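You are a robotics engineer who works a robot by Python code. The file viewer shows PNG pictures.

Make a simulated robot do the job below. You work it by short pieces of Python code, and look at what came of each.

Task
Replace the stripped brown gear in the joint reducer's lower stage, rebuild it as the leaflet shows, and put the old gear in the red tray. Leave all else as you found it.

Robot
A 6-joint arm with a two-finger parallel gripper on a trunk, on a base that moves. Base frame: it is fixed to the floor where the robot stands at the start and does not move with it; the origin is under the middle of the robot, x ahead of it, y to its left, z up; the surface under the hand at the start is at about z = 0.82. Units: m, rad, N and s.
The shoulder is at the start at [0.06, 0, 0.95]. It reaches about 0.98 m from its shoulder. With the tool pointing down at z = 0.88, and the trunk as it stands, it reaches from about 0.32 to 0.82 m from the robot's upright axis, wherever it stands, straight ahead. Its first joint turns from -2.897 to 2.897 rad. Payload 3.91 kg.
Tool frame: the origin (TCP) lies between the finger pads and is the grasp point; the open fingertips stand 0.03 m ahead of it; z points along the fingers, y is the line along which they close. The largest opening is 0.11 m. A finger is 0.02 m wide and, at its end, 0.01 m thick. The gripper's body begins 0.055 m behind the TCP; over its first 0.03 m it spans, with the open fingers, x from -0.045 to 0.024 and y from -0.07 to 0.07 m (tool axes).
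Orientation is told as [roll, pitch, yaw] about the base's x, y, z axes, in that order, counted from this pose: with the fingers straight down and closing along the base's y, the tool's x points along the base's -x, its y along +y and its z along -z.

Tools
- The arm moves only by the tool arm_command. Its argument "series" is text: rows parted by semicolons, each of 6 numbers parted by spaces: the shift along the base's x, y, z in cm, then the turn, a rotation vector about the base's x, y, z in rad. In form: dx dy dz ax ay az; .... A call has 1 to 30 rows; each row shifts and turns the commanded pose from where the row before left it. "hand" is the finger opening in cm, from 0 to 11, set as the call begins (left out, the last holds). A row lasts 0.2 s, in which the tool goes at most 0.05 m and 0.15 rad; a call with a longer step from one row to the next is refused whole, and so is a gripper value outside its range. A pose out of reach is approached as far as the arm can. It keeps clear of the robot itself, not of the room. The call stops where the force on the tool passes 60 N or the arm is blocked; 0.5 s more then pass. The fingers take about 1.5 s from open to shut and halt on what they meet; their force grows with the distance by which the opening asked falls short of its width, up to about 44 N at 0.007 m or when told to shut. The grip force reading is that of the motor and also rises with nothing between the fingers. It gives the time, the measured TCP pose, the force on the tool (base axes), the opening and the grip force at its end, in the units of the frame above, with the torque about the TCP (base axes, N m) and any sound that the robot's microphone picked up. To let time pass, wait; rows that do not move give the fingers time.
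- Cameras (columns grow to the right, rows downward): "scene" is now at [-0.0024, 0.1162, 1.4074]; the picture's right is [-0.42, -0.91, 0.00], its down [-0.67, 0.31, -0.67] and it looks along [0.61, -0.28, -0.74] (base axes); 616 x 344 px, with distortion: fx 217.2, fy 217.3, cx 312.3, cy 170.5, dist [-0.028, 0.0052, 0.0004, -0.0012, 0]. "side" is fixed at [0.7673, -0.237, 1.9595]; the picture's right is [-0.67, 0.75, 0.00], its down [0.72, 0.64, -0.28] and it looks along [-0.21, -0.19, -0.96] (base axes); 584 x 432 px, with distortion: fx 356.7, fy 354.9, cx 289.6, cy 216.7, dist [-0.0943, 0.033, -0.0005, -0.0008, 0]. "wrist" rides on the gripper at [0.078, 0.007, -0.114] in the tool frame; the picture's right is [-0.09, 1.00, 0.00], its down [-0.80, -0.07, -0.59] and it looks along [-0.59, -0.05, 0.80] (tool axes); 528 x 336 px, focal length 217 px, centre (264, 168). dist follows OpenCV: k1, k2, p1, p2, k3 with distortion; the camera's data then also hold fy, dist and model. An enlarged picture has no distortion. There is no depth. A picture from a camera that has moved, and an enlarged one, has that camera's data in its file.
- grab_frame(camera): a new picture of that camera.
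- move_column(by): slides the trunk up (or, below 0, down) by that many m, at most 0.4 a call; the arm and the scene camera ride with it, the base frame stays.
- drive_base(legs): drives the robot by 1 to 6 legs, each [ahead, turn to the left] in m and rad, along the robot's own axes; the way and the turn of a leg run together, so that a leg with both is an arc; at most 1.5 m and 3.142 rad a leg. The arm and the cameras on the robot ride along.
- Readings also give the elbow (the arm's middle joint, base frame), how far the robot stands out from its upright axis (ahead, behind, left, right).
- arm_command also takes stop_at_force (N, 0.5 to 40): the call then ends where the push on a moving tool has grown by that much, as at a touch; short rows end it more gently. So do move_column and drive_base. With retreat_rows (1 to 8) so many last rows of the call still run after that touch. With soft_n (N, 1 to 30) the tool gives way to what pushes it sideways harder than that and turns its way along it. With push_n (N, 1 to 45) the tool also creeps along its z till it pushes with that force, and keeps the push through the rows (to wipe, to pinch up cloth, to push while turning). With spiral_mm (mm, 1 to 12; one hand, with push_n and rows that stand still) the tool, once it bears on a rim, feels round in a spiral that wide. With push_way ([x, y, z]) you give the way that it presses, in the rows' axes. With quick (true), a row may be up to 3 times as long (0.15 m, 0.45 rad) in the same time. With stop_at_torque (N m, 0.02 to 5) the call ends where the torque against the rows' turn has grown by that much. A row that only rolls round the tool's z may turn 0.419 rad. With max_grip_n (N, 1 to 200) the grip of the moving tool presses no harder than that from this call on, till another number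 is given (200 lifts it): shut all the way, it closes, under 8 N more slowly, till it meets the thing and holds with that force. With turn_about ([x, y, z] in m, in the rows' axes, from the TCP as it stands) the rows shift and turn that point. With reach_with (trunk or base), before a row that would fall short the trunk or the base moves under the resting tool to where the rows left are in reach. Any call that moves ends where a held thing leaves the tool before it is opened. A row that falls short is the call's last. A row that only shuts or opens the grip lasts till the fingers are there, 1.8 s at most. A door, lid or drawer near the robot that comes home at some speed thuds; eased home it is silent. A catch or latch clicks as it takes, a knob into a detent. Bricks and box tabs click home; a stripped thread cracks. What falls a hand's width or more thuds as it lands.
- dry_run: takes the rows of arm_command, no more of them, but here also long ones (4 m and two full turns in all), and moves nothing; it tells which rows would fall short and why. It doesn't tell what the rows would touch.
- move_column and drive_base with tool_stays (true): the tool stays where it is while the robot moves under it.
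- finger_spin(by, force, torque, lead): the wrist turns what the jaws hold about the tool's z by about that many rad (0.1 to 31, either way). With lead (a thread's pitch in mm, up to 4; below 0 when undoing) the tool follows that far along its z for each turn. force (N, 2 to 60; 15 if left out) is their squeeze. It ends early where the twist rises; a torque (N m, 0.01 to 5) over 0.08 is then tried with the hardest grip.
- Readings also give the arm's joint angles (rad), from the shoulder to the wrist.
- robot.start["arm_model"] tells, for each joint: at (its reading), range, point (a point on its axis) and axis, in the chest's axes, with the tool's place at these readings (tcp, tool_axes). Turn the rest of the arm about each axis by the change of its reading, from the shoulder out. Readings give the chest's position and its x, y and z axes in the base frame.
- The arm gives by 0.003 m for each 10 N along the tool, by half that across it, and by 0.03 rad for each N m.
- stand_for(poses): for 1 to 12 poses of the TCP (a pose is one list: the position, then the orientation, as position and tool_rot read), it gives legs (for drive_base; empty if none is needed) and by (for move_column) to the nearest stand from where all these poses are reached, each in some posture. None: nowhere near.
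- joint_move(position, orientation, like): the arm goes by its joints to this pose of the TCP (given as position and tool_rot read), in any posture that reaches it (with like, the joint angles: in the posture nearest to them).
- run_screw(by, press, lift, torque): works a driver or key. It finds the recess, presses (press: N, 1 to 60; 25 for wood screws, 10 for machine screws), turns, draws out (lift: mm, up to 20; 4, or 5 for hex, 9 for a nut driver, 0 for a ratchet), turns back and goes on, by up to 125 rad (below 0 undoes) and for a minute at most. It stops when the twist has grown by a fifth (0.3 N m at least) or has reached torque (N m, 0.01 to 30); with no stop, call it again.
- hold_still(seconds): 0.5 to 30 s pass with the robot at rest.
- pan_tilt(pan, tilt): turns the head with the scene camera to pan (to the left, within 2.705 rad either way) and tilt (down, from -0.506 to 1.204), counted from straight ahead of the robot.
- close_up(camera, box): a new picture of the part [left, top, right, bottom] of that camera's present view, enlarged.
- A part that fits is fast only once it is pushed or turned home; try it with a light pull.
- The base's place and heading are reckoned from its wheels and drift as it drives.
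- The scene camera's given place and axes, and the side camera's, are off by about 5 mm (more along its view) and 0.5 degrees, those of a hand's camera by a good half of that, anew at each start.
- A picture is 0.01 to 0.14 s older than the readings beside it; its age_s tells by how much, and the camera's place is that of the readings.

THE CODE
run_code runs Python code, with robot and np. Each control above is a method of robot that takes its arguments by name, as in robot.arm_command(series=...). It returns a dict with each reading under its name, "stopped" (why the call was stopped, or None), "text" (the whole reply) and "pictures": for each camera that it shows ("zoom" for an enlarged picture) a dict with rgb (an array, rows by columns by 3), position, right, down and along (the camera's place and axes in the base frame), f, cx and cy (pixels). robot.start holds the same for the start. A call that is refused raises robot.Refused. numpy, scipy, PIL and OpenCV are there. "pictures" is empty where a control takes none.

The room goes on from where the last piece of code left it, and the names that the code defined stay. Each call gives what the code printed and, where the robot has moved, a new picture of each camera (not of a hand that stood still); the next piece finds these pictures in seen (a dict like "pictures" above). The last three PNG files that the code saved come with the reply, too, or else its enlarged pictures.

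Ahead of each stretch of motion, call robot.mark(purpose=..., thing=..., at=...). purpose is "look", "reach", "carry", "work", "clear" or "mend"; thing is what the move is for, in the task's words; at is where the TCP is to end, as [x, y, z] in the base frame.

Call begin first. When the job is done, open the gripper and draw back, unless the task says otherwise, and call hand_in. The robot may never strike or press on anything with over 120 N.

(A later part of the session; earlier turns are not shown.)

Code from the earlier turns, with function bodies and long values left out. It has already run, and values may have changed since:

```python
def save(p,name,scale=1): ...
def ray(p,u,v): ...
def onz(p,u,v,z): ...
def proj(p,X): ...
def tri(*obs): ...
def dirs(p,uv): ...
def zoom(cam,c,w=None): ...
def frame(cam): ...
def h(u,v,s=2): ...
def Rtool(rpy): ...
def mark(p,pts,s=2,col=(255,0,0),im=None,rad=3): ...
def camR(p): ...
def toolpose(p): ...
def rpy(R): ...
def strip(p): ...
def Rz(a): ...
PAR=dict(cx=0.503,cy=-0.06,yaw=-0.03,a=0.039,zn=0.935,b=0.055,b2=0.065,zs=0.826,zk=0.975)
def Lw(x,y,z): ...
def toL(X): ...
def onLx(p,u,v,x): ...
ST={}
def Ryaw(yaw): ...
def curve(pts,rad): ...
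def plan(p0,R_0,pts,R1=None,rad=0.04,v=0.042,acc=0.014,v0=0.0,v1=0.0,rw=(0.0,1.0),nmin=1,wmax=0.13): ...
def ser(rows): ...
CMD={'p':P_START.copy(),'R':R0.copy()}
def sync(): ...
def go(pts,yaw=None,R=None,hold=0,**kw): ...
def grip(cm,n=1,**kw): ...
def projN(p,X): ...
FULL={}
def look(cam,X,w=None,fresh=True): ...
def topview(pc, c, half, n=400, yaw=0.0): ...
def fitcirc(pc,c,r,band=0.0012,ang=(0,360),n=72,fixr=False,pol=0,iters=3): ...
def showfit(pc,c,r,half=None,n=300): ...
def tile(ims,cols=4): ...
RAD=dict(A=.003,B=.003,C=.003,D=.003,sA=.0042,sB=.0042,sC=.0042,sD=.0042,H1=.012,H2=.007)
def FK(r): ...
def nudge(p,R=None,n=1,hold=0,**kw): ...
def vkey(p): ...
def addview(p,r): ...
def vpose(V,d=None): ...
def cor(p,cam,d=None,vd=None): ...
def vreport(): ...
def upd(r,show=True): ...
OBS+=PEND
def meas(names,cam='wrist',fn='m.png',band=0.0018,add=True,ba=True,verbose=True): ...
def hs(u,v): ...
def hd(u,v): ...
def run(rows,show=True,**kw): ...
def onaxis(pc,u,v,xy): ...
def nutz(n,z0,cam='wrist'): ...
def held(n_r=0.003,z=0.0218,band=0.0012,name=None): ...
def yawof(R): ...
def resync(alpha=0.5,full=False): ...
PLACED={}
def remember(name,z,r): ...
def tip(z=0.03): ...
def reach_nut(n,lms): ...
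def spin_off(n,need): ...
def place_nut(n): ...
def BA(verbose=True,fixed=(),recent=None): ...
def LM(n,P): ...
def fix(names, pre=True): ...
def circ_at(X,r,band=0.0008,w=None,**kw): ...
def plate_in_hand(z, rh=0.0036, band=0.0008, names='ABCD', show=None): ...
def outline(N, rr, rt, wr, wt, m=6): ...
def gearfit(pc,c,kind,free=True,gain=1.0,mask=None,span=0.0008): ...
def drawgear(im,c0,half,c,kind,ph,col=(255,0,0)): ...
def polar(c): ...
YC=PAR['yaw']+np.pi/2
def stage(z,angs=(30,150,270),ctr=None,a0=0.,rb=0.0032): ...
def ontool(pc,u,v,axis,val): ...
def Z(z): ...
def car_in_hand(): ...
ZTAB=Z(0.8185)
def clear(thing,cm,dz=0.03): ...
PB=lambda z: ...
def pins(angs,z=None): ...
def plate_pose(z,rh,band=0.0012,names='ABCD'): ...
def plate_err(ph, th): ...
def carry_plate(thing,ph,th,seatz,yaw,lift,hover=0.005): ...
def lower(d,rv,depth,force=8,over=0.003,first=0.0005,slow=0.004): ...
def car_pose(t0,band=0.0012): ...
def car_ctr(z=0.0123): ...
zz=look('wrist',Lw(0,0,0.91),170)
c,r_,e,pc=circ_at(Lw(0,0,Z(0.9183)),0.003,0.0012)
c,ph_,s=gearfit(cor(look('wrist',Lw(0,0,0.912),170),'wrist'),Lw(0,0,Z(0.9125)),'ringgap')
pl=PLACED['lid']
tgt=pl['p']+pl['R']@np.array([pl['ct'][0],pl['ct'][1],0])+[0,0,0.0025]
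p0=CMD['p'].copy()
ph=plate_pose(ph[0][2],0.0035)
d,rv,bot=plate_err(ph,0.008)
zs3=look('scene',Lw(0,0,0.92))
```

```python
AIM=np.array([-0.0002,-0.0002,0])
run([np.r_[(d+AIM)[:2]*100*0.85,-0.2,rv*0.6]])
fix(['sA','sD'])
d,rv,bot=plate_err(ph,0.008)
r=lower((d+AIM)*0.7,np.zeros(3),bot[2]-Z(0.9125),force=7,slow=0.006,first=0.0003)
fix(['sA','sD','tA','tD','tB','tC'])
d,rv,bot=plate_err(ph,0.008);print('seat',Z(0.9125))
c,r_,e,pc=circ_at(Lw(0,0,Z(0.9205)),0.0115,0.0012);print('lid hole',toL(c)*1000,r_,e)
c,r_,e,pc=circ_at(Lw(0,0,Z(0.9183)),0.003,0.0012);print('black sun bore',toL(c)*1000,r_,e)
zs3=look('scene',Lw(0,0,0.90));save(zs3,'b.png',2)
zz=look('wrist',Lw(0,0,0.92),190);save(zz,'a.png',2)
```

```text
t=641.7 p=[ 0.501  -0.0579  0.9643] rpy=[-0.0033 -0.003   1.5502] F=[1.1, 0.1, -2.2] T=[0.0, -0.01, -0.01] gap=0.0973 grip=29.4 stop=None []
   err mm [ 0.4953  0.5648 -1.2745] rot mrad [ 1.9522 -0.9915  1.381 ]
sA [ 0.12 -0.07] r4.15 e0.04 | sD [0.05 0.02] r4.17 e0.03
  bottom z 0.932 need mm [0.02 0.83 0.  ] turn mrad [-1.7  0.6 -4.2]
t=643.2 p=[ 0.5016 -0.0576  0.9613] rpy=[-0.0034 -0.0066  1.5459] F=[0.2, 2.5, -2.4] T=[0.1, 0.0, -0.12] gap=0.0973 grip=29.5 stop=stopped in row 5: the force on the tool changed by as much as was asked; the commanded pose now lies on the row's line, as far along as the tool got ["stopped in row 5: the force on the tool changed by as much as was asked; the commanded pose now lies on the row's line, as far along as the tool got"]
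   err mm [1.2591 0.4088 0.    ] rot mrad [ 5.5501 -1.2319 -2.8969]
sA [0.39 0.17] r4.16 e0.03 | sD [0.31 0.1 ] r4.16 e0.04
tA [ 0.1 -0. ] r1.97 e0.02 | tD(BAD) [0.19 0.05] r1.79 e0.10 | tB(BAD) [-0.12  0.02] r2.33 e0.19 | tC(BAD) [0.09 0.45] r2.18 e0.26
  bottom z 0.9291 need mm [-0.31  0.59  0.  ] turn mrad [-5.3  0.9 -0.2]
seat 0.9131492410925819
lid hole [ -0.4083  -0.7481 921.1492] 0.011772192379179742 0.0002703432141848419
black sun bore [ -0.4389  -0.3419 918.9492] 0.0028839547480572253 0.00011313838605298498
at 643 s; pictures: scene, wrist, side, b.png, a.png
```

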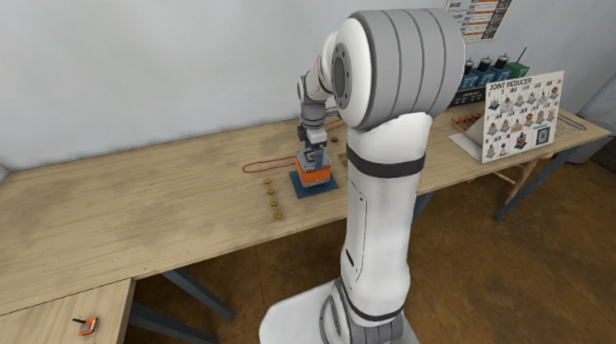

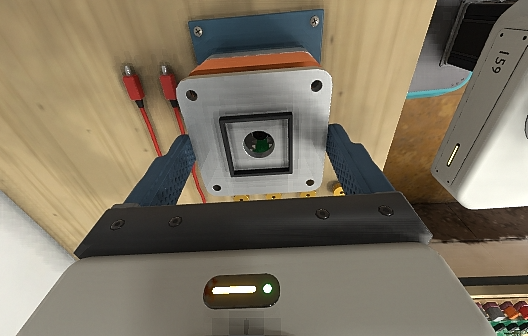

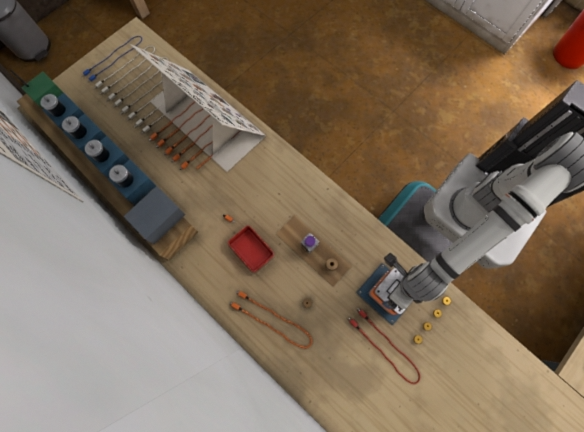

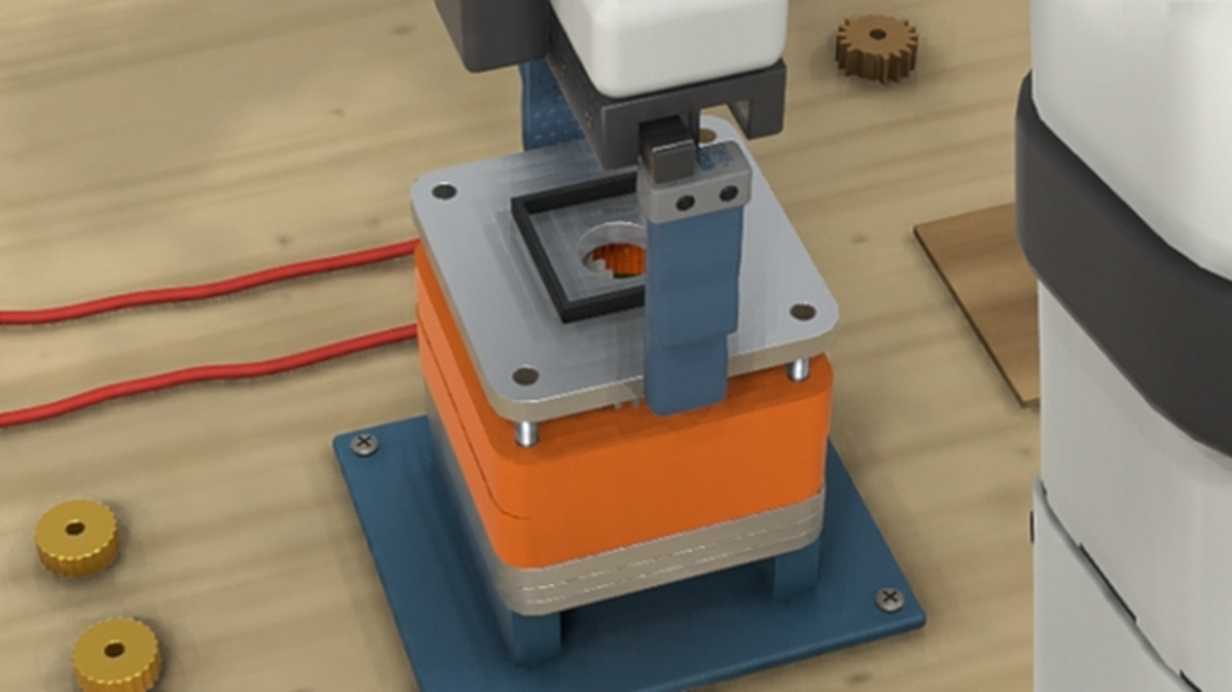

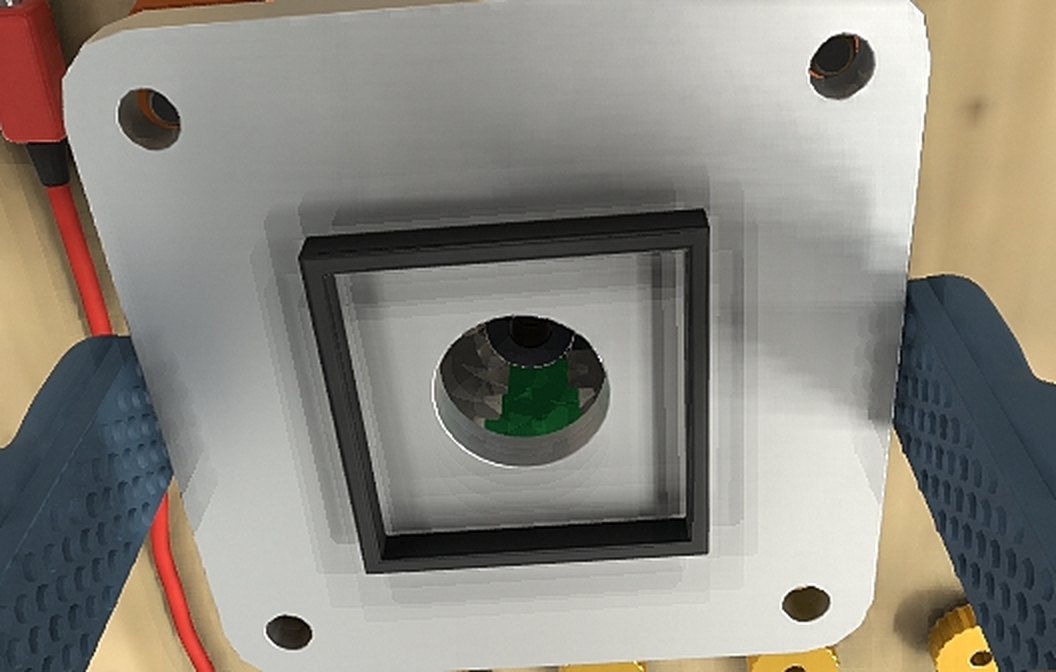

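```python
OBS[:]=[o for o in OBS if not(isinstance(o[2],str) and o[2][0]=='t' and vkey(o[1])==vkey(ST['w']))];BA(False)
ph=plate_pose(ph[0][2],0.0035)
d,rv,bot=plate_err(ph,0.008)
r=lower(d*1.1,np.r_[rv[:2]*0.4,0],bot[2]-Z(0.9125),force=7,slow=0.004,first=0.0)
fix(['sA','sD'])
ph=plate_pose(ph[0][2],0.0035,names='ABCD') if ST['p'][2]>0.955 else ph
d,rv,bot=plate_err(ph,0.008);print('seat',Z(0.9125))
zs3=look('scene',Lw(0,0,0.90));save(zs3,'b.png',2)
zz=look('wrist',Lw(0,0,0.92),190);save(zz,'a.png',2)
```

```text
plate in hand [ 0.14  0.07 24.32] rot mrad [-2.7  2.2  2.7] rms 0.08
  bottom z 0.9291 need mm [-0.36  0.58  0.  ] turn mrad [-4.4  0.6  0. ]
t=645.5 p=[ 0.5004 -0.0577  0.9456] rpy=[-0.0015 -0.0035  1.5492] F=[-0.9, 1.2, -1.7] T=[-0.01, 0.0, -0.06] gap=0.0973 grip=29.9 stop=stopped in row 8: the force on the tool changed by as much as was asked; the commanded pose now lies on the row's line, as far along as the tool got ["stopped in row 8: the force on the tool changed by as much as was asked; the commanded pose now lies on the row's line, as far along as the tool got"]
   err mm [ 0.4586 -0.3015  0.    ] rot mrad [4.2678 0.5358 0.3812]
sA [-0.26 -0.13] r4.16 e0.04 | sD [-0.35 -0.15] r4.17 e0.04
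  bottom z 0.9134 need mm [0.33 0.49 0.  ] turn mrad [-1.4 -1.1 -3.3]
seat 0.9131482404763018
at 646 s; pictures: scene, wrist, side, b.png, a.png
```

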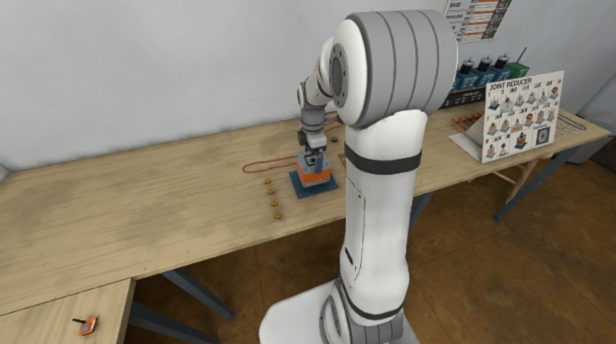

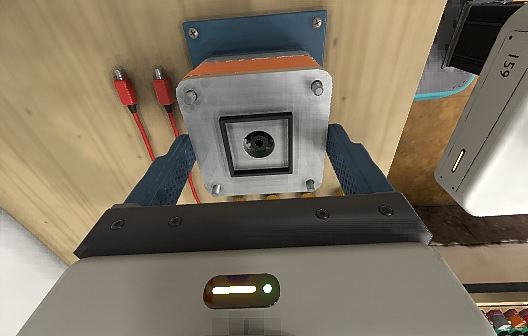

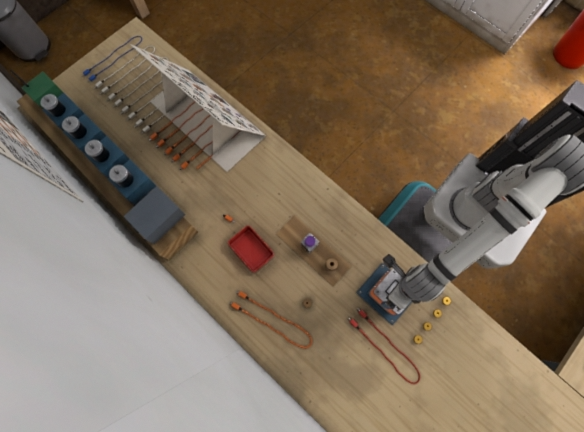

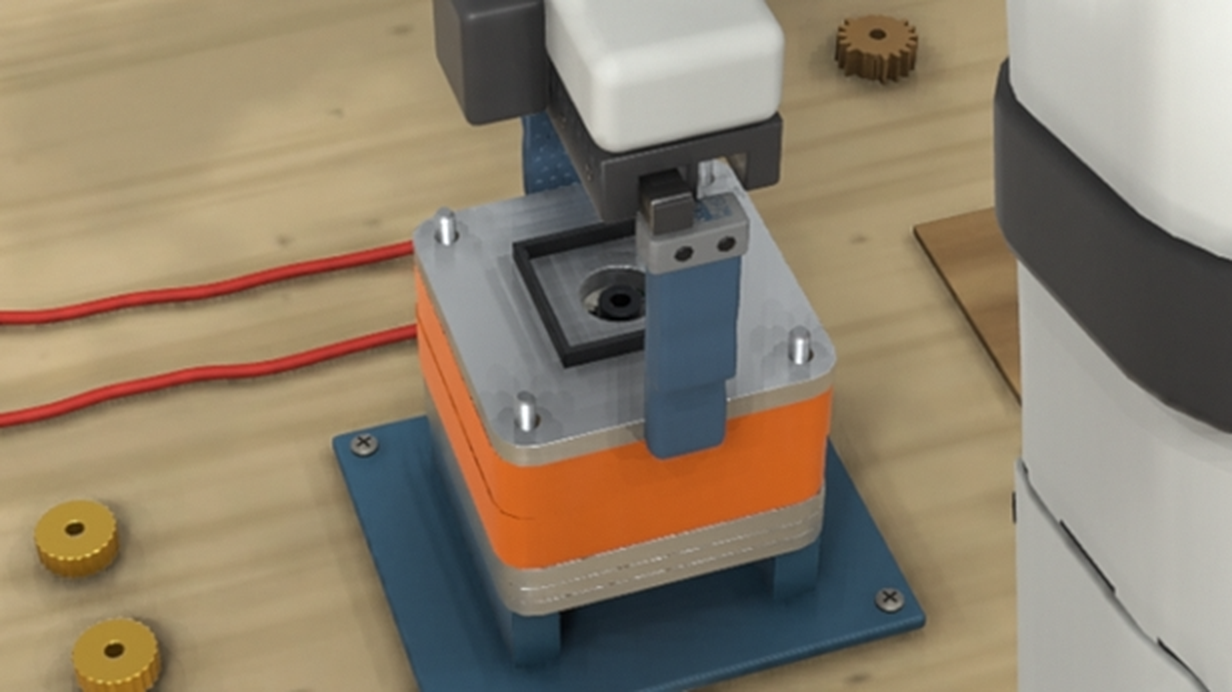

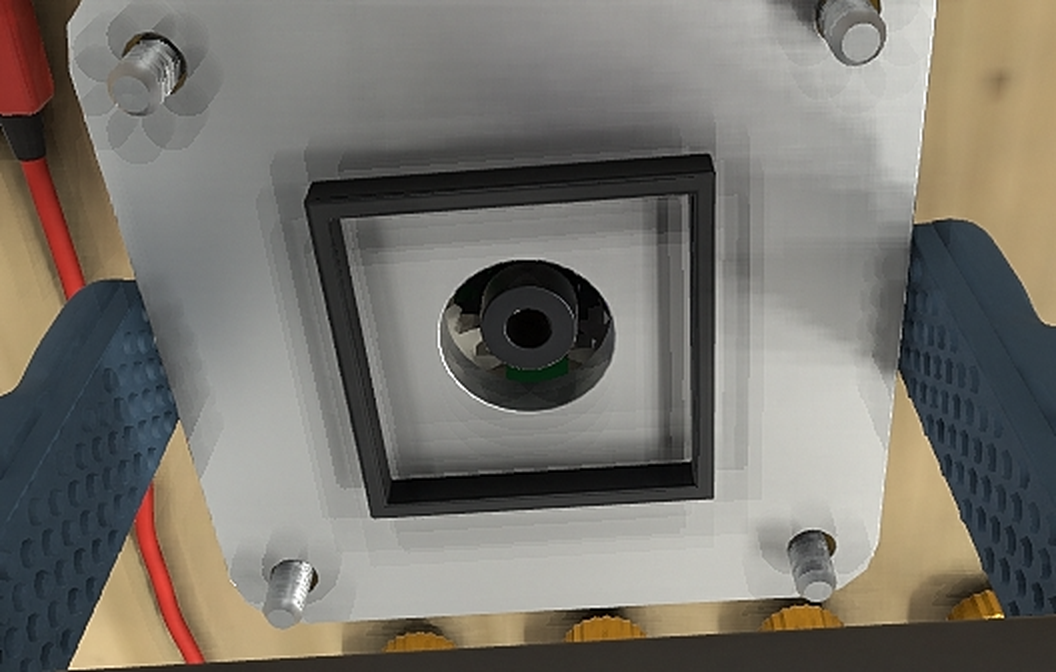

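```python
robot.mark(purpose="clear",thing="lid",at=(ST['p']+[0,0,0.035]).tolist())
grip(11,show=False)
fix(['sA','sD','tA','tD','tB','tC'])
c,r_,e,pc=circ_at(Lw(0,0,Z(0.9205)),0.0115,0.0012);print('lid hole',toL(c)*1000,r_,e);LIDC=toL(c)
c,r_,e,pc=circ_at(Lw(0,0,Z(0.9183)),0.003,0.0012);print('black sun bore',toL(c)*1000,r_,e);SUN2=toL(c)
go(CMD['p']+[0,0,0.035],acc=0.016,show=False)
ZF=0.0245;YN=PAR['yaw']+0.15
ZNT=ZTAB+0.013
def nut_tool(z0,band=0.002):
    FULL['wrist']=frame('wrist')
    X=ST['p']+ST['R']@[0,0,z0];c,r_,e,pc=circ_at(X,0.003,band)
    if e>0.00006 or abs(r_-0.003)>0.00012:
        c,r_,e=fitcirc(pc,c,0.003,band=0.0005,fixr=True,pol=1)
    o=ST['R'].T@(c-ST['p']);print('  nut in tool',np.round(o*1000,2),round(r_*1000,2),round(e*1000,3));return o,pc,c
def fetch_nut(n,others):
    X=LM('n'+n,PAR);tgt=np.r_[X[:2],ZNT+ZF]
    robot.mark(purpose="reach",thing="thumb nut",at=tgt.tolist())
    resync(0.4);p0=CMD['p'].copy();zt=max(p0[2],0.984)
    go([[p0[0],p0[1],zt],[tgt[0],tgt[1],zt],tgt],rad=[0.015,0.05],yaw=YN,rw=(0.05,0.9),hand=4.0,wmax=0.148)
    fix(others+['sB','sC'])
    o,pc,c=nut_tool(ST['p'][2]-ZNT,0.0025)
    need=ST['R']@(o-[0,0,ZF])
    if np.linalg.norm(need)>0.0007: run([np.r_[need*80,0,0,0]]+[np.zeros(6)]*4,hand=0,max_grip_n=20)
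    else: grip(0,n=3,max_grip_n=20)
    fix(others+['sB','sC'])
    o,pc,c=nut_tool(ST['p'][2]-ZNT,0.0018)
    save(showfit(pc,c,0.003,0.018,400),'a.png')
    return o
o=fetch_nut('A',['nB','nC','nD'])
```

```text
sA [-0.18  0.19] r4.17 e0.04 | sD [-0.13  0.17] r4.16 e0.04
tA [-0.19  0.28] r2.13 e0.06 | tD [-0.02  0.11] r2.00 e0.03 | tB [-0.01  0.08] r1.99 e0.02 | tC [-0.05  0.07] r1.98 e0.03
lid hole [ -0.0766  -0.4308 921.1529] 0.011507556374209447 4.9646441035169735e-05
black sun bore [ -0.4627  -0.5503 918.9529] 0.0029981677539436544 4.757521034013355e-05
t=650.6 p=[0.3945 0.099  0.857 ] rpy=[-0.0037  0.0039  0.1215] F=[0.1, 0.6, -0.9] T=[-0.01, 0.0, -0.02] gap=0.0399 grip=0.1 stop=None []
   err mm [-0.9342 -0.2999  0.4096] rot mrad [-4.1923  3.3819 -1.0236]
nB [-0.92  0.19] r2.95 e0.03 | nC(BAD) [-0.9   0.27] r3.41 e0.29 | nD(BAD) [-0.05  0.24] r2.96 e0.24 | sB [-0.3  -0.36] r4.17 e0.04 | sC(BAD) [-0.38  0.43] r3.91 e0.29
  nut in tool [-1.11  0.48 24.91] 3.0 0.027
t=652.8 p=[0.3964 0.0997 0.8559] rpy=[-0.0029  0.0043  0.1217] F=[-0.2, 0.2, 0.7] T=[0.02, -0.04, 0.01] gap=0.0236 grip=21.4 stop=None ['mean force: [-0.23, -0.3, 0.78]']
   err mm [ 0.1363 -0.1153 -0.3773] rot mrad [-3.4122  3.9095 -0.7924]
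nB [-0.24 -0.46] r2.97 e0.02 | nC(BAD) [-1.61  0.05] r2.38 e0.17 | nD(BAD) [ 0.62 -0.68] r3.41 e0.26 | sB [-0.4  -0.17] r4.16 e0.04 | sC(BAD) [-0.6  -0.34] r3.42 e0.30
  nut in tool [ 0.38  0.04 23.98] 2.99 0.024
at 653 s; pictures: scene, wrist, side, a.png
```

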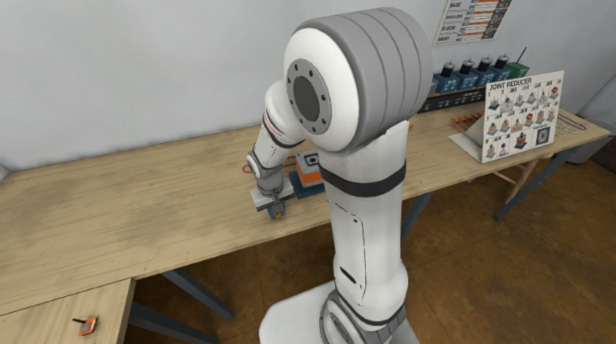

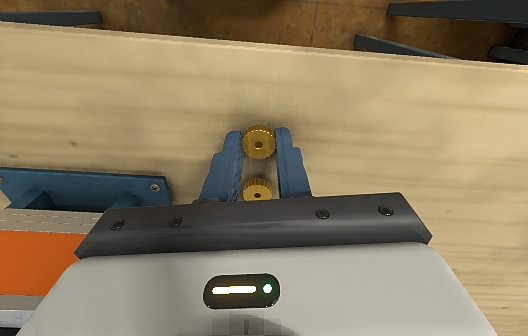

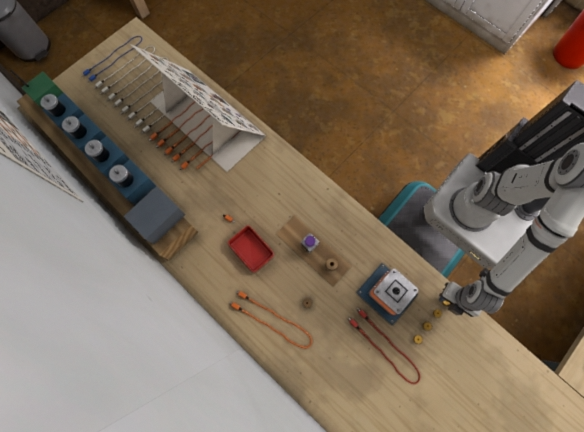

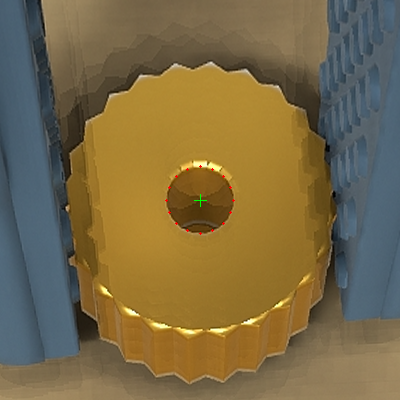

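```python
LMS=dict(A=['sA','sB','H2','tB'],B=['sA','sB','tA'],C=['sC','H2','tA','tB','tD'],D=['sD','H2','tA','tB','tC'])
DONE=[]
def lms(n):
    out=[]
    for k in LMS[n]:
        if k[0]=='t' and k[1] in DONE: out.append('q'+k[1])
        else: out.append(k)
    return out
def nut_to_stud(n,o):
    Rg=Ryaw(YN);X=LM('t'+n,PAR);off=Rg@(o+[0,0,0.013])
    hov=X+[0,0,0.0035]-off
    robot.mark(purpose="carry",thing="thumb nut",at=(hov-[0,0,0.0085]).tolist())
    resync(0.4);p0=CMD['p'].copy()
    go([[p0[0],p0[1],0.992],[hov[0],hov[1],0.992],hov],rad=[0.05,0.018],yaw=YN)
    for i in range(3):
        fix(lms(n));o,pc,c=nut_tool(o[2],0.0008)
        bot=ST['p']+ST['R']@(o+[0,0,0.013]);d=LM('t'+n,PAR)-bot;print('  need',np.round(d*1000,2),rpy(ST['R']))
        if np.linalg.norm(d[:2])<0.00055 or i==2: break
        run([[d[0]*75,d[1]*75,min(0,d[2]+0.0015)*60,0,0,0]])
    r=lower(d*0.6,np.zeros(3),bot[2]-(Z(0.9205)+0.004),force=4,over=0.002,first=0.0003,slow=0.004)
    fix(lms(n));o,pc,c=nut_tool(o[2],0.0008)
    print('  nut above seat mm',(c[2]-PAR['zn'])*1000,'off axis',(c-LM(n,PAR))[:2]*1000)
    zs3=look('scene',LM(n,PAR));save(zs3,'b.png',2)
    return o
o=nut_to_stud('A',o)
```

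```text
t=655.6 p=[ 0.4613 -0.0942  0.971 ] rpy=[-0.0037  0.0036  0.1228] F=[-0.1, -0.2, 0.0] T=[0.01, 0.01, 0.0] gap=0.0236 grip=21.2 stop=None []
   err mm [0.0432 0.8665 0.2794] rot mrad [-4.0692  3.1237  0.3171]
sA [ 0.15 -0.06] r4.17 e0.05 | sB [ 0.15 -0.04] r4.18 e0.04 | H2 [ 0.23 -0.14] r7.14 e0.03
tB [-0.01  0.09] r2.02 e0.06
  nut in tool [ 0.34  0.05 23.98] 2.99 0.019
  need [ 0.13 -0.74 -3.66] [-0.0035  0.0037  0.1228]
t=656.0 p=[ 0.4611 -0.0949  0.97  ] rpy=[-0.0027  0.0025  0.1228] F=[-0.3, -0.3, -0.3] T=[-0.01, 0.01, 0.0] gap=0.0236 grip=21.6 stop=None []
   err mm [-0.2609  0.7413  0.5702] rot mrad [-2.9933  2.1981  0.2806]
sA [-0.15 -0.26] r4.15 e0.04 | sB [-0.09 -0.37] r4.18 e0.03 | H2 [-0.48  0.04] r7.09 e0.03
tB [ 0.04 -0.13] r2.02 e0.05
  nut in tool [ 0.34  0.05 23.98] 2.99 0.018
  need [ 0.19 -0.4  -3.11] [-0.003   0.0024  0.123 ]
t=657.9 p=[ 0.461  -0.0949  0.9621] rpy=[-0.0025  0.0031  0.1219] F=[-0.3, 0.5, 0.3] T=[0.0, 0.05, 0.01] gap=0.0236 grip=21.8 stop=stopped in row 7: the force on the tool changed by as much as was asked; the commanded pose now lies on the row's line, as far along as the tool got ["stopped in row 7: the force on the tool changed by as much as was asked; the commanded pose now lies on the row's line, as far along as the tool got"]
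   err mm [-0.4473  0.9893  0.    ] rot mrad [-2.8837  2.7331 -0.6449]
sA [-0.26  0.25] r4.15 e0.05 | sB [-0.17  0.07] r4.17 e0.05 | H2 [-0.59  0.49] r7.10 e0.03
tB [-0.05 -0.04] r2.01 e0.04
  nut in tool [ 0.49  0.06 23.98] 2.98 0.018
  nut above seat mm 4.4411597919904455 off axis [-0.2742 -0.012 ]
at 658 s; pictures: scene, wrist, side, b.png
```

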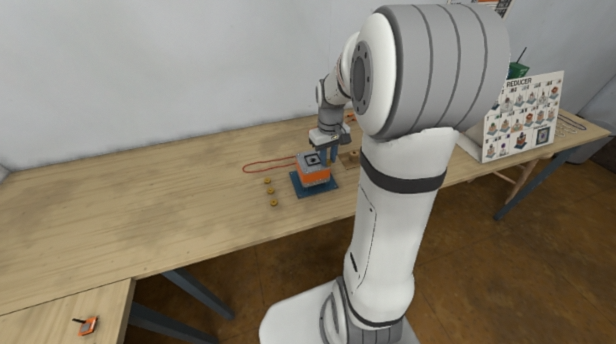

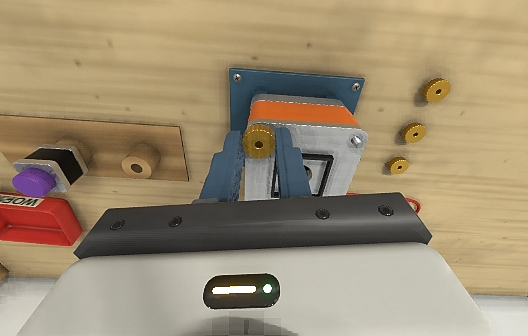

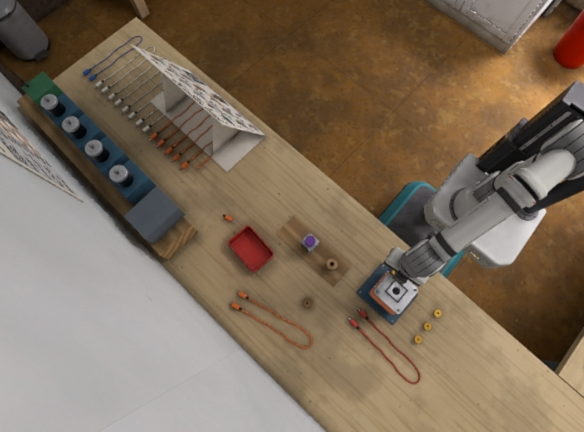

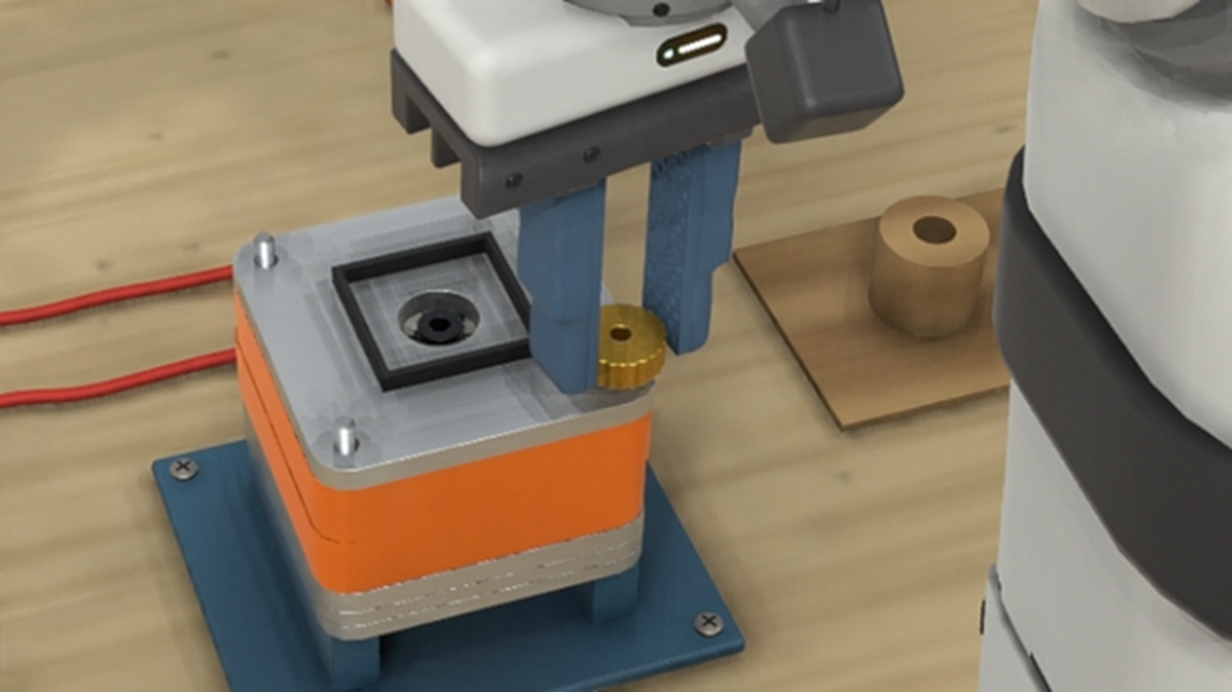

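```python
robot.mark(purpose="work",thing="thumb nut",at=(ST['p']-[0,0,0.004]).tolist())
r=robot.finger_spin(by=31,force=20,torque=0.3,lead=1.0);upd(r)
fix(['sA','sD','tB','tC','tD'])
q=nutz('A',PAR['zn']+0.0015);print(q[:3],(q[0]-PAR['zn'])*1000,'tip',tip(),ST['p'])
zs3=look('scene',LM('A',PAR));save(zs3,'b.png',2);save(q[3],'a.png')
```

```text
t=717.8 p=[ 0.4606 -0.0954  0.9602] rpy=[-0.0056  0.001  -2.8596] F=[-0.3, -0.5, 0.1] T=[-0.02, 0.0, 0.02] gap=0.0376 grip=0.1 stop=None ['mean force: [-0.09, -0.17, -0.36]', 'fingers rolled: 18.675', 'strokes: 7']
sA(BAD) [-0.13 -0.67] r3.56 e0.15
tB [-0.62 -0.31] r2.06 e0.06 | tD(BAD) [0.05 0.24] r2.83 e0.12
(np.float64(0.9354917609526201), array([ 0., -0.]), 0.00012992618935055524) 1.4694088660804905 tip [ 0.4611 -0.0949  0.9301] [ 0.4611 -0.0951  0.9601]
at 718 s; pictures: scene, wrist, side, b.png, a.png
```

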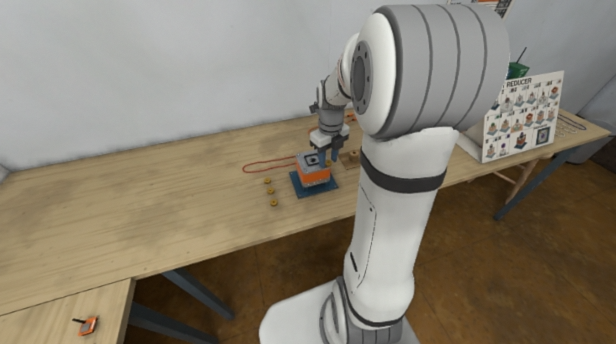

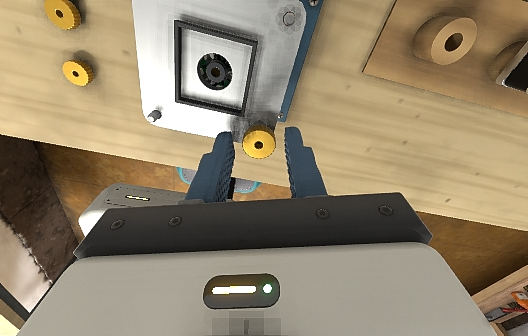

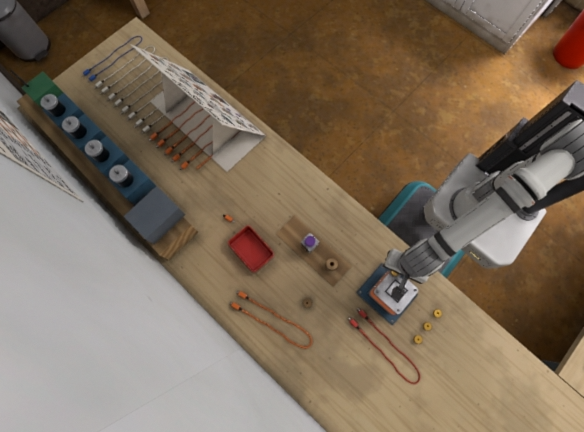

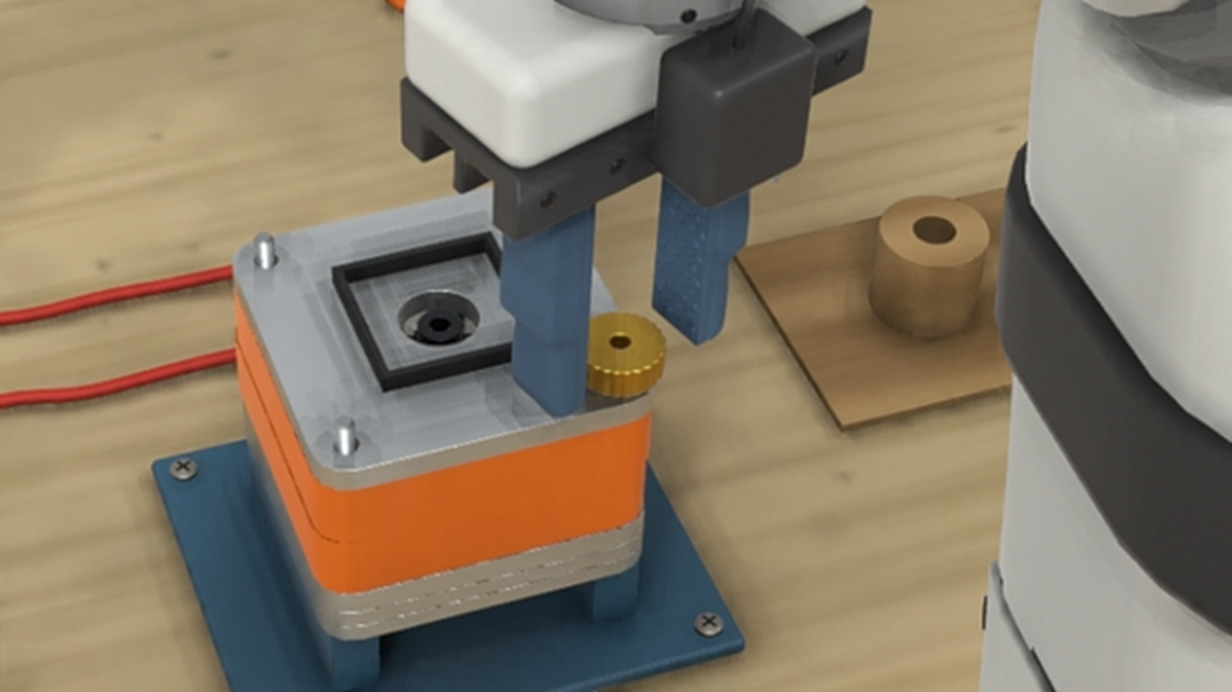

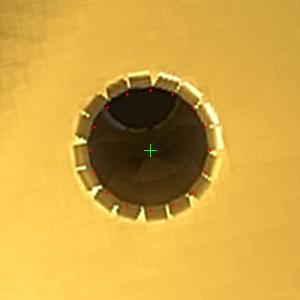

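```python
OBS[:]=[o_ for o_ in OBS if not(isinstance(o_[2],str) and o_[2][0]=='t' and vkey(o_[1])==vkey(ST['w']))]
r=robot.finger_spin(by=31,force=20,torque=0.3,lead=1.0);upd(r);print(r['text'][-400:])
def nut_scene(n):
    p=look('scene',LM(n,PAR));pc=cor(p,'scene');X=LM(n,PAR)
    for i in range(2):
        c,r_,e=fitcirc(pc,X,0.003,band=0.0012,fixr=True,pol=1);Y,off=onaxis(pc,*proj(pc,c),X[:2]);X[2]=Y[2]
    print('  scene: nut',n,'above seat mm',round((X[2]-PAR['zn'])*1000,2),off*1000,e);return p
fix(['H2','nC','nD','nB','sA','sB','sD'])
q=nutz('A',PAR['zn']);print(q[:3],(q[0]-PAR['zn'])*1000,'tip',tip(),ST['p'])
save(nut_scene('A'),'b.png',2);save(q[3],'a.png')
```

```text
t=763.1 p=[ 0.4603 -0.0957  0.9574] rpy=[-0.0014  0.001  -1.7572] F=[-0.4, 0.4, -0.1] T=[-0.02, -0.03, 0.0] gap=0.037 grip=0.1 stop=the twist at the wrist rose to the torque asked for ['mean force: [-0.08, -0.06, 0.23]', 'fingers rolled: 8.325', 'strokes: 5', 'stopped: the twist at the wrist rose to the torque asked for']
bow: [0.1472, -0.0231, 1.3441]
trunk travel left (down, up): [-0.375, 0.235]
robot x, y, heading: [-0.0036, -0.0005, -0.001]
stands out: [0.521, 0.26, 0.263, 0.263]
chest position: [-0.0, 0.0005, 0.9502]
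chest axes: [[1.0, 0.0, -0.0001], [0.0, 1.0, 0.0], [0.0001, 0.0, 1.0]]
head pan, tilt: [-0.351, 0.801]
fingers rolled: 8.325
strokes: 5
stopped: the twist at the wrist rose to the torque asked for
H2(BAD) [-0.68  0.32] r7.00 e0.10 | sA(BAD) [-0.56  0.56] r3.75 e0.20 | sD(BAD) [-0.51  1.  ] r4.04 e0.26
(np.float64(0.93425236005438), array([-0.0005,  0.0001]), 2.104930049630924e-05) 0.23000796784033994 tip [ 0.4603 -0.0956  0.9274] [ 0.4603 -0.0957  0.9574]
  scene: nut A above seat mm 0.04 [-0.2133 -0.4472] 0.00019768662997041446
at 763 s; pictures: scene, wrist, side, b.png, a.png
```

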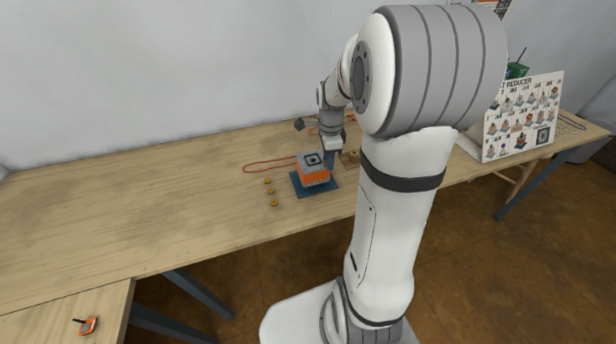

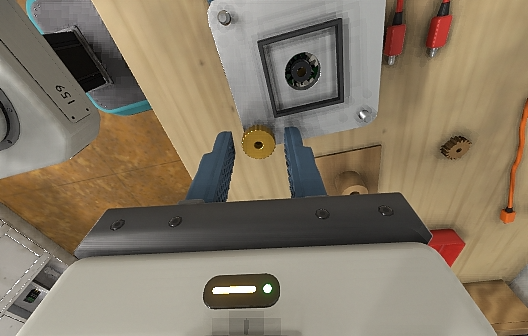

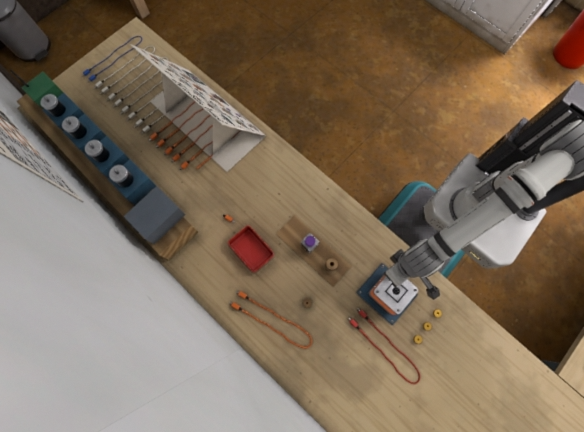

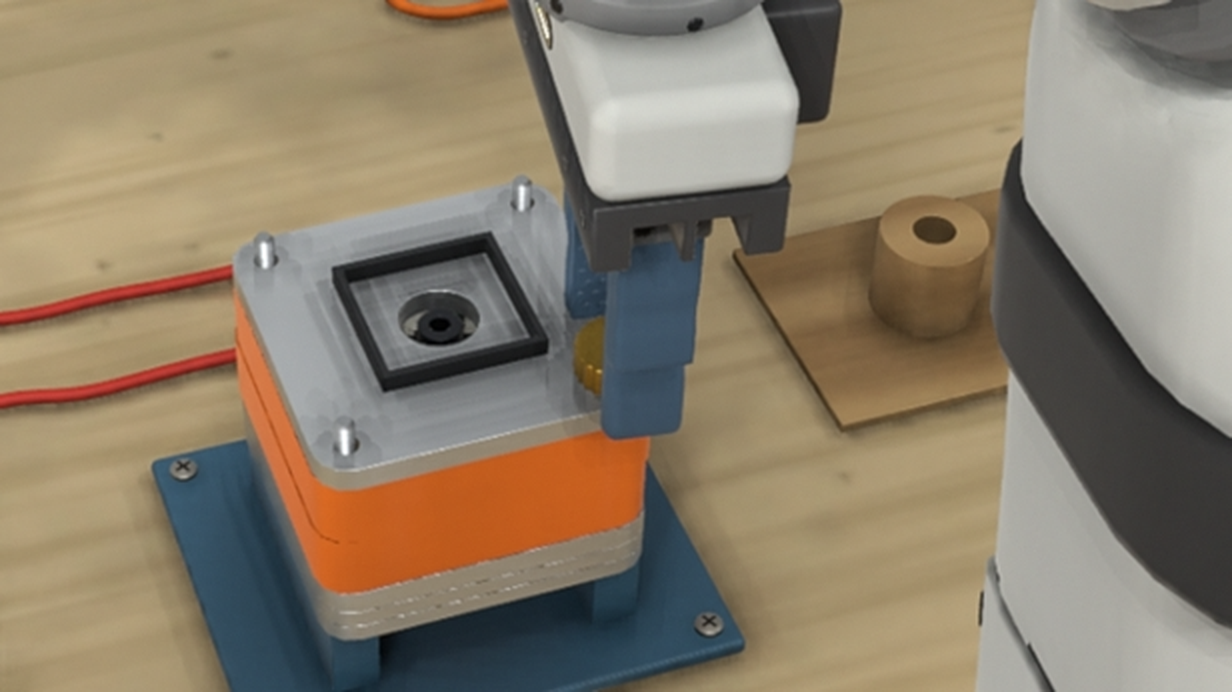

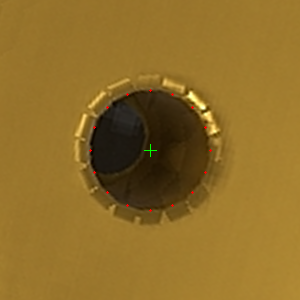

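```python
def lms(n): return [(k[1]+'@2' if (k[0]=='t' and k[1] in DONE) else k) for k in LMS[n]]
def nut_done(n):
    DONE.append(n);PAR[n+'@2z']=PAR['zn'];RAD[n+'@2']=0.003
    meas(['t'+k for k in 'ABCD' if k not in DONE],fn=None,band=0.0009,add=False)
nut_done('A')
def after_spin():
    CMD['p']=ST['p'].copy();CMD['R']=Ryaw(yawof(ST['R']));resync(0.6)
after_spin()
robot.mark(purpose="clear",thing="thumb nut",at=(ST['p']+[0,0,0.025]).tolist())
o=fetch_nut('D',['nB','nC'])
o=nut_to_stud('C',o)
```

```text
tB [-0.38  0.04] r1.98 e0.01 | tD(BAD) [ 0.15 -0.04] r2.58 e0.14
t=767.2 p=[0.5508 0.1018 0.8557] rpy=[-0.0005  0.0022  0.126 ] F=[-0.1, 0.4, -0.1] T=[-0.02, -0.03, 0.01] gap=0.04 grip=0.1 stop=None []
   err mm [ 1.1011  1.2216 -0.9054] rot mrad [-0.7834  2.1123  3.5112]
nC [0.93 0.22] r3.23 e0.07 | sC [0.3  0.84] r4.15 e0.04
  nut in tool [ 0.44 -0.97 24.29] 2.99 0.029
t=769.4 p=[0.5501 0.0992 0.8565] rpy=[-0.0007  0.0037  0.1251] F=[-0.5, -0.4, 1.2] T=[0.01, 0.05, 0.03] gap=0.0236 grip=16.9 stop=None ['mean force: [-0.26, -0.19, 0.6]']
   err mm [ 0.6578 -0.5504 -0.2935] rot mrad [-1.1839  3.6091  2.5529]
nC(BAD) [ 0.34 -0.42] r3.23 e0.10 | sC [-0.18 -0.08] r4.16 e0.04
  nut in tool [ 0.14  0.05 24.4 ] 2.98 0.022
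t=771.7 p=[ 0.542  -0.0182  0.9706] rpy=[-0.0012 -0.      0.1264] F=[0.3, 0.6, -0.7] T=[0.0, 0.02, -0.01] gap=0.0236 grip=17.1 stop=None []
   err mm [ 0.7988  1.0067 -0.5709] rot mrad [-1.2301 -0.1935  3.9114]
sC [ 0.13 -0.22] r4.16 e0.04 | H2 [0.2 0.3] r7.10 e0.03
tB [-0.09 -0.17] r1.98 e0.02 | tD [-0.12 -0.08] r2.00 e0.04
  nut in tool [ 0.12  0.05 24.4 ] 2.98 0.018
  need [-0.66 -1.2  -3.26] [-0.0015  0.0003  0.1259]
t=772.1 p=[ 0.5409 -0.0194  0.9707] rpy=[-0.0006 -0.0005  0.1249] F=[0.2, 0.3, 0.5] T=[0.0, 0.0, 0.0] gap=0.0236 grip=16.4 stop=None []
   err mm [0.1636 0.7467 0.6255] rot mrad [-0.5325 -0.5825  2.4118]
sC [ 0.12 -0.63] r4.17 e0.04 | H2 [-0.26 -0.69] r7.12 e0.04
tB [-0.06 -0.14] r1.98 e0.02 | tD [-0.1  -0.17] r1.99 e0.02
  nut in tool [ 0.13  0.06 24.4 ] 2.98 0.017
  need [ 0.15 -0.54 -2.92] [-0.0008 -0.0003  0.1254]
t=772.6 p=[ 0.541  -0.0199  0.969 ] rpy=[0.0004 0.0009 0.1252] F=[0.8, -0.6, -0.4] T=[0.01, 0.01, -0.01] gap=0.0236 grip=16.3 stop=None []
   err mm [ 0.1747  0.597  -0.1904] rot mrad [0.3327 0.9148 2.6916]
sC [ 0.14 -0.02] r4.16 e0.03 | H2 [-0.14  0.63] r7.10 e0.04
tB [ 0.14 -0.14] r1.98 e0.02 | tD [ 0.05 -0.11] r1.99 e0.02
  nut in tool [ 0.13  0.06 24.4 ] 2.98 0.018
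  need [ 0.47  0.55 -1.76] [-0.0002  0.0008  0.1255]
t=774.4 p=[ 0.5413 -0.0194  0.9632] rpy=[0.0009 0.0004 0.1251] F=[-0.6, -1.0, 1.0] T=[0.05, 0.05, -0.01] gap=0.0236 grip=16.2 stop=stopped in row 6: the force on the tool changed by as much as was asked; the commanded pose now lies on the row's line, as far along as the tool got ["stopped in row 6: the force on the tool changed by as much as was asked; the commanded pose now lies on the row's line, as far along as the tool got"]
   err mm [0.1739 0.8179 0.    ] rot mrad [0.8826 0.5316 2.571 ]
sC [0.3  0.01] r4.17 e0.04 | H2 [ 0.22 -0.26] r7.13 e0.04
tB [ 0.03 -0.03] r1.98 e0.02 | tD [ 0.07 -0.09] r2.01 e0.04
  nut in tool [ 0.27  0.08 24.4 ] 2.97 0.017
  nut above seat mm 4.573671674102275 off axis [-0.235  -0.0034]
at 774 s; pictures: scene, wrist, side, a.png, b.png
```

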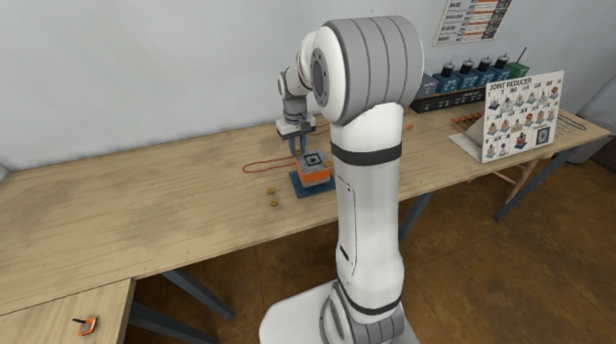

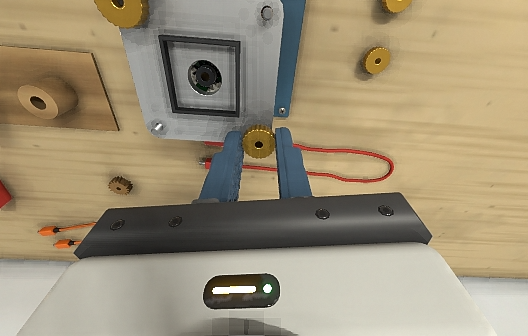

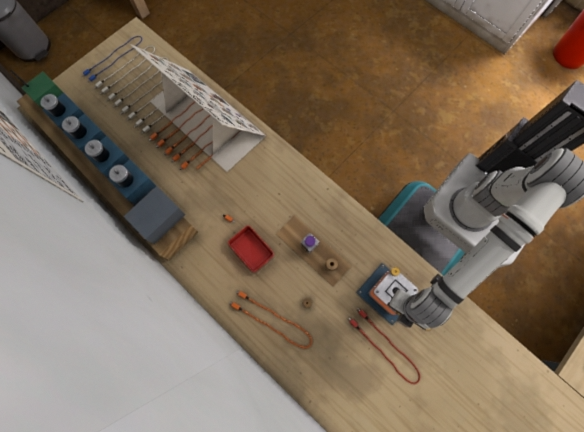

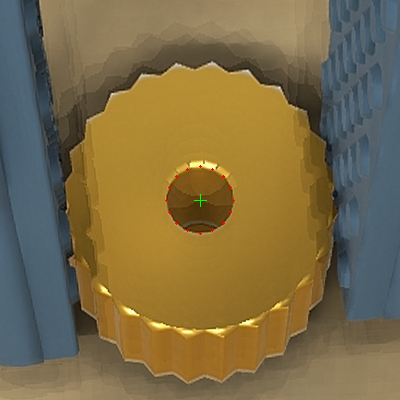

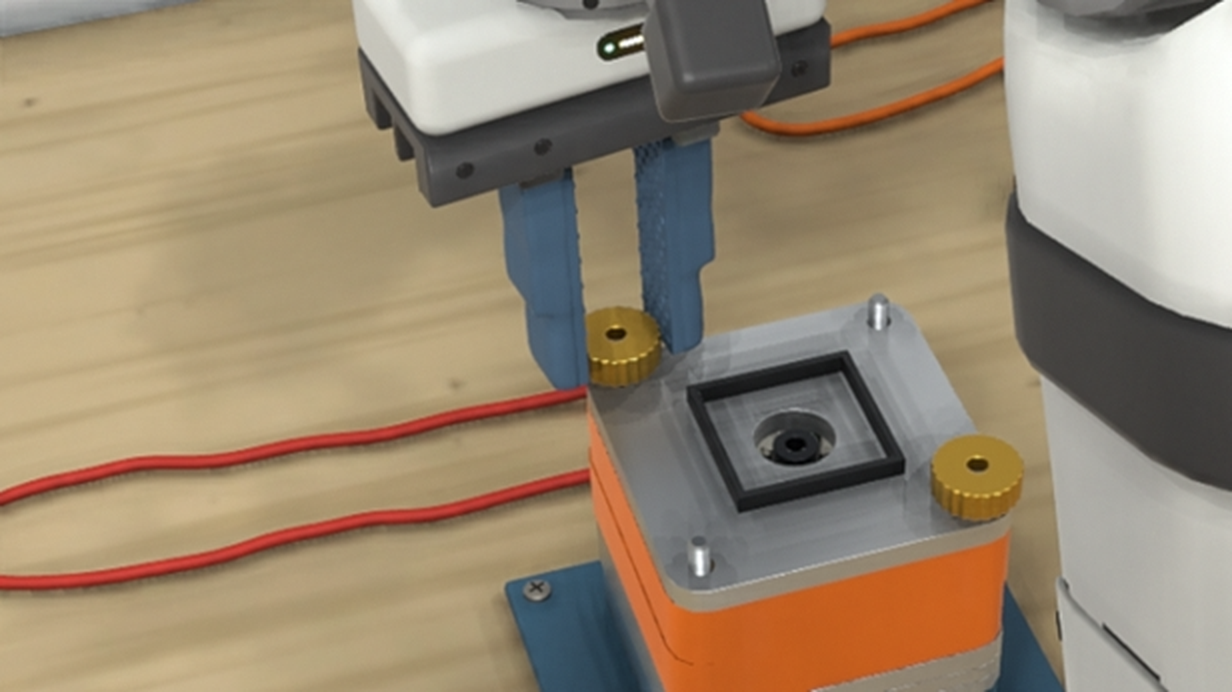

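```python
def spin_on(n):
    robot.mark(purpose="work",thing="thumb nut",at=(ST['p']-[0,0,0.004]).tolist())
    tot=0
    for i in range(2):
        r=robot.finger_spin(by=31,force=20,torque=0.3,lead=1.0);upd(r);tot+=r['fingers rolled']
        if r['stopped']: break
    q=nutz(n,PAR['zn']);print('total',tot,'above seat mm',(q[0]-PAR['zn'])*1000,q[1],q[2],'tip',tip())
    save(nut_scene(n),'b.png',2);save(q[3],'a.png')
    return r['stopped']
print(spin_on('C'))
```

```text
t=832.9 p=[ 0.5409 -0.0202  0.959 ] rpy=[ 0.0021 -0.0081 -2.662 ] F=[-0.4, -0.6, 0.3] T=[-0.01, 0.02, 0.02] gap=0.0378 grip=0.1 stop=None ['mean force: [-0.29, 0.21, -0.38]', 'fingers rolled: 18.5', 'strokes: 7']
t=901.5 p=[ 0.5413 -0.0196  0.9571] rpy=[0.0011 0.0063 1.6113] F=[0.7, -0.3, -0.3] T=[-0.02, 0.01, -0.02] gap=0.037 grip=0.1 stop=the twist at the wrist rose to the torque asked for ['mean force: [0.01, 0.01, 0.17]', 'fingers rolled: 10.943', 'strokes: 8', 'stopped: the twist at the wrist rose to the torque asked for']
total 29.442999999999998 above seat mm 0.11541238058287995 [ 0.0001 -0.    ] 1.7553075975221136e-05 tip [ 0.5413 -0.0198  0.9271]
  scene: nut C above seat mm -0.77 [-0.3366 -1.2607] 0.00021297097533139664
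the twist at the wrist rose to the torque asked for
at 902 s; pictures: scene, wrist, side, b.png, a.png
```

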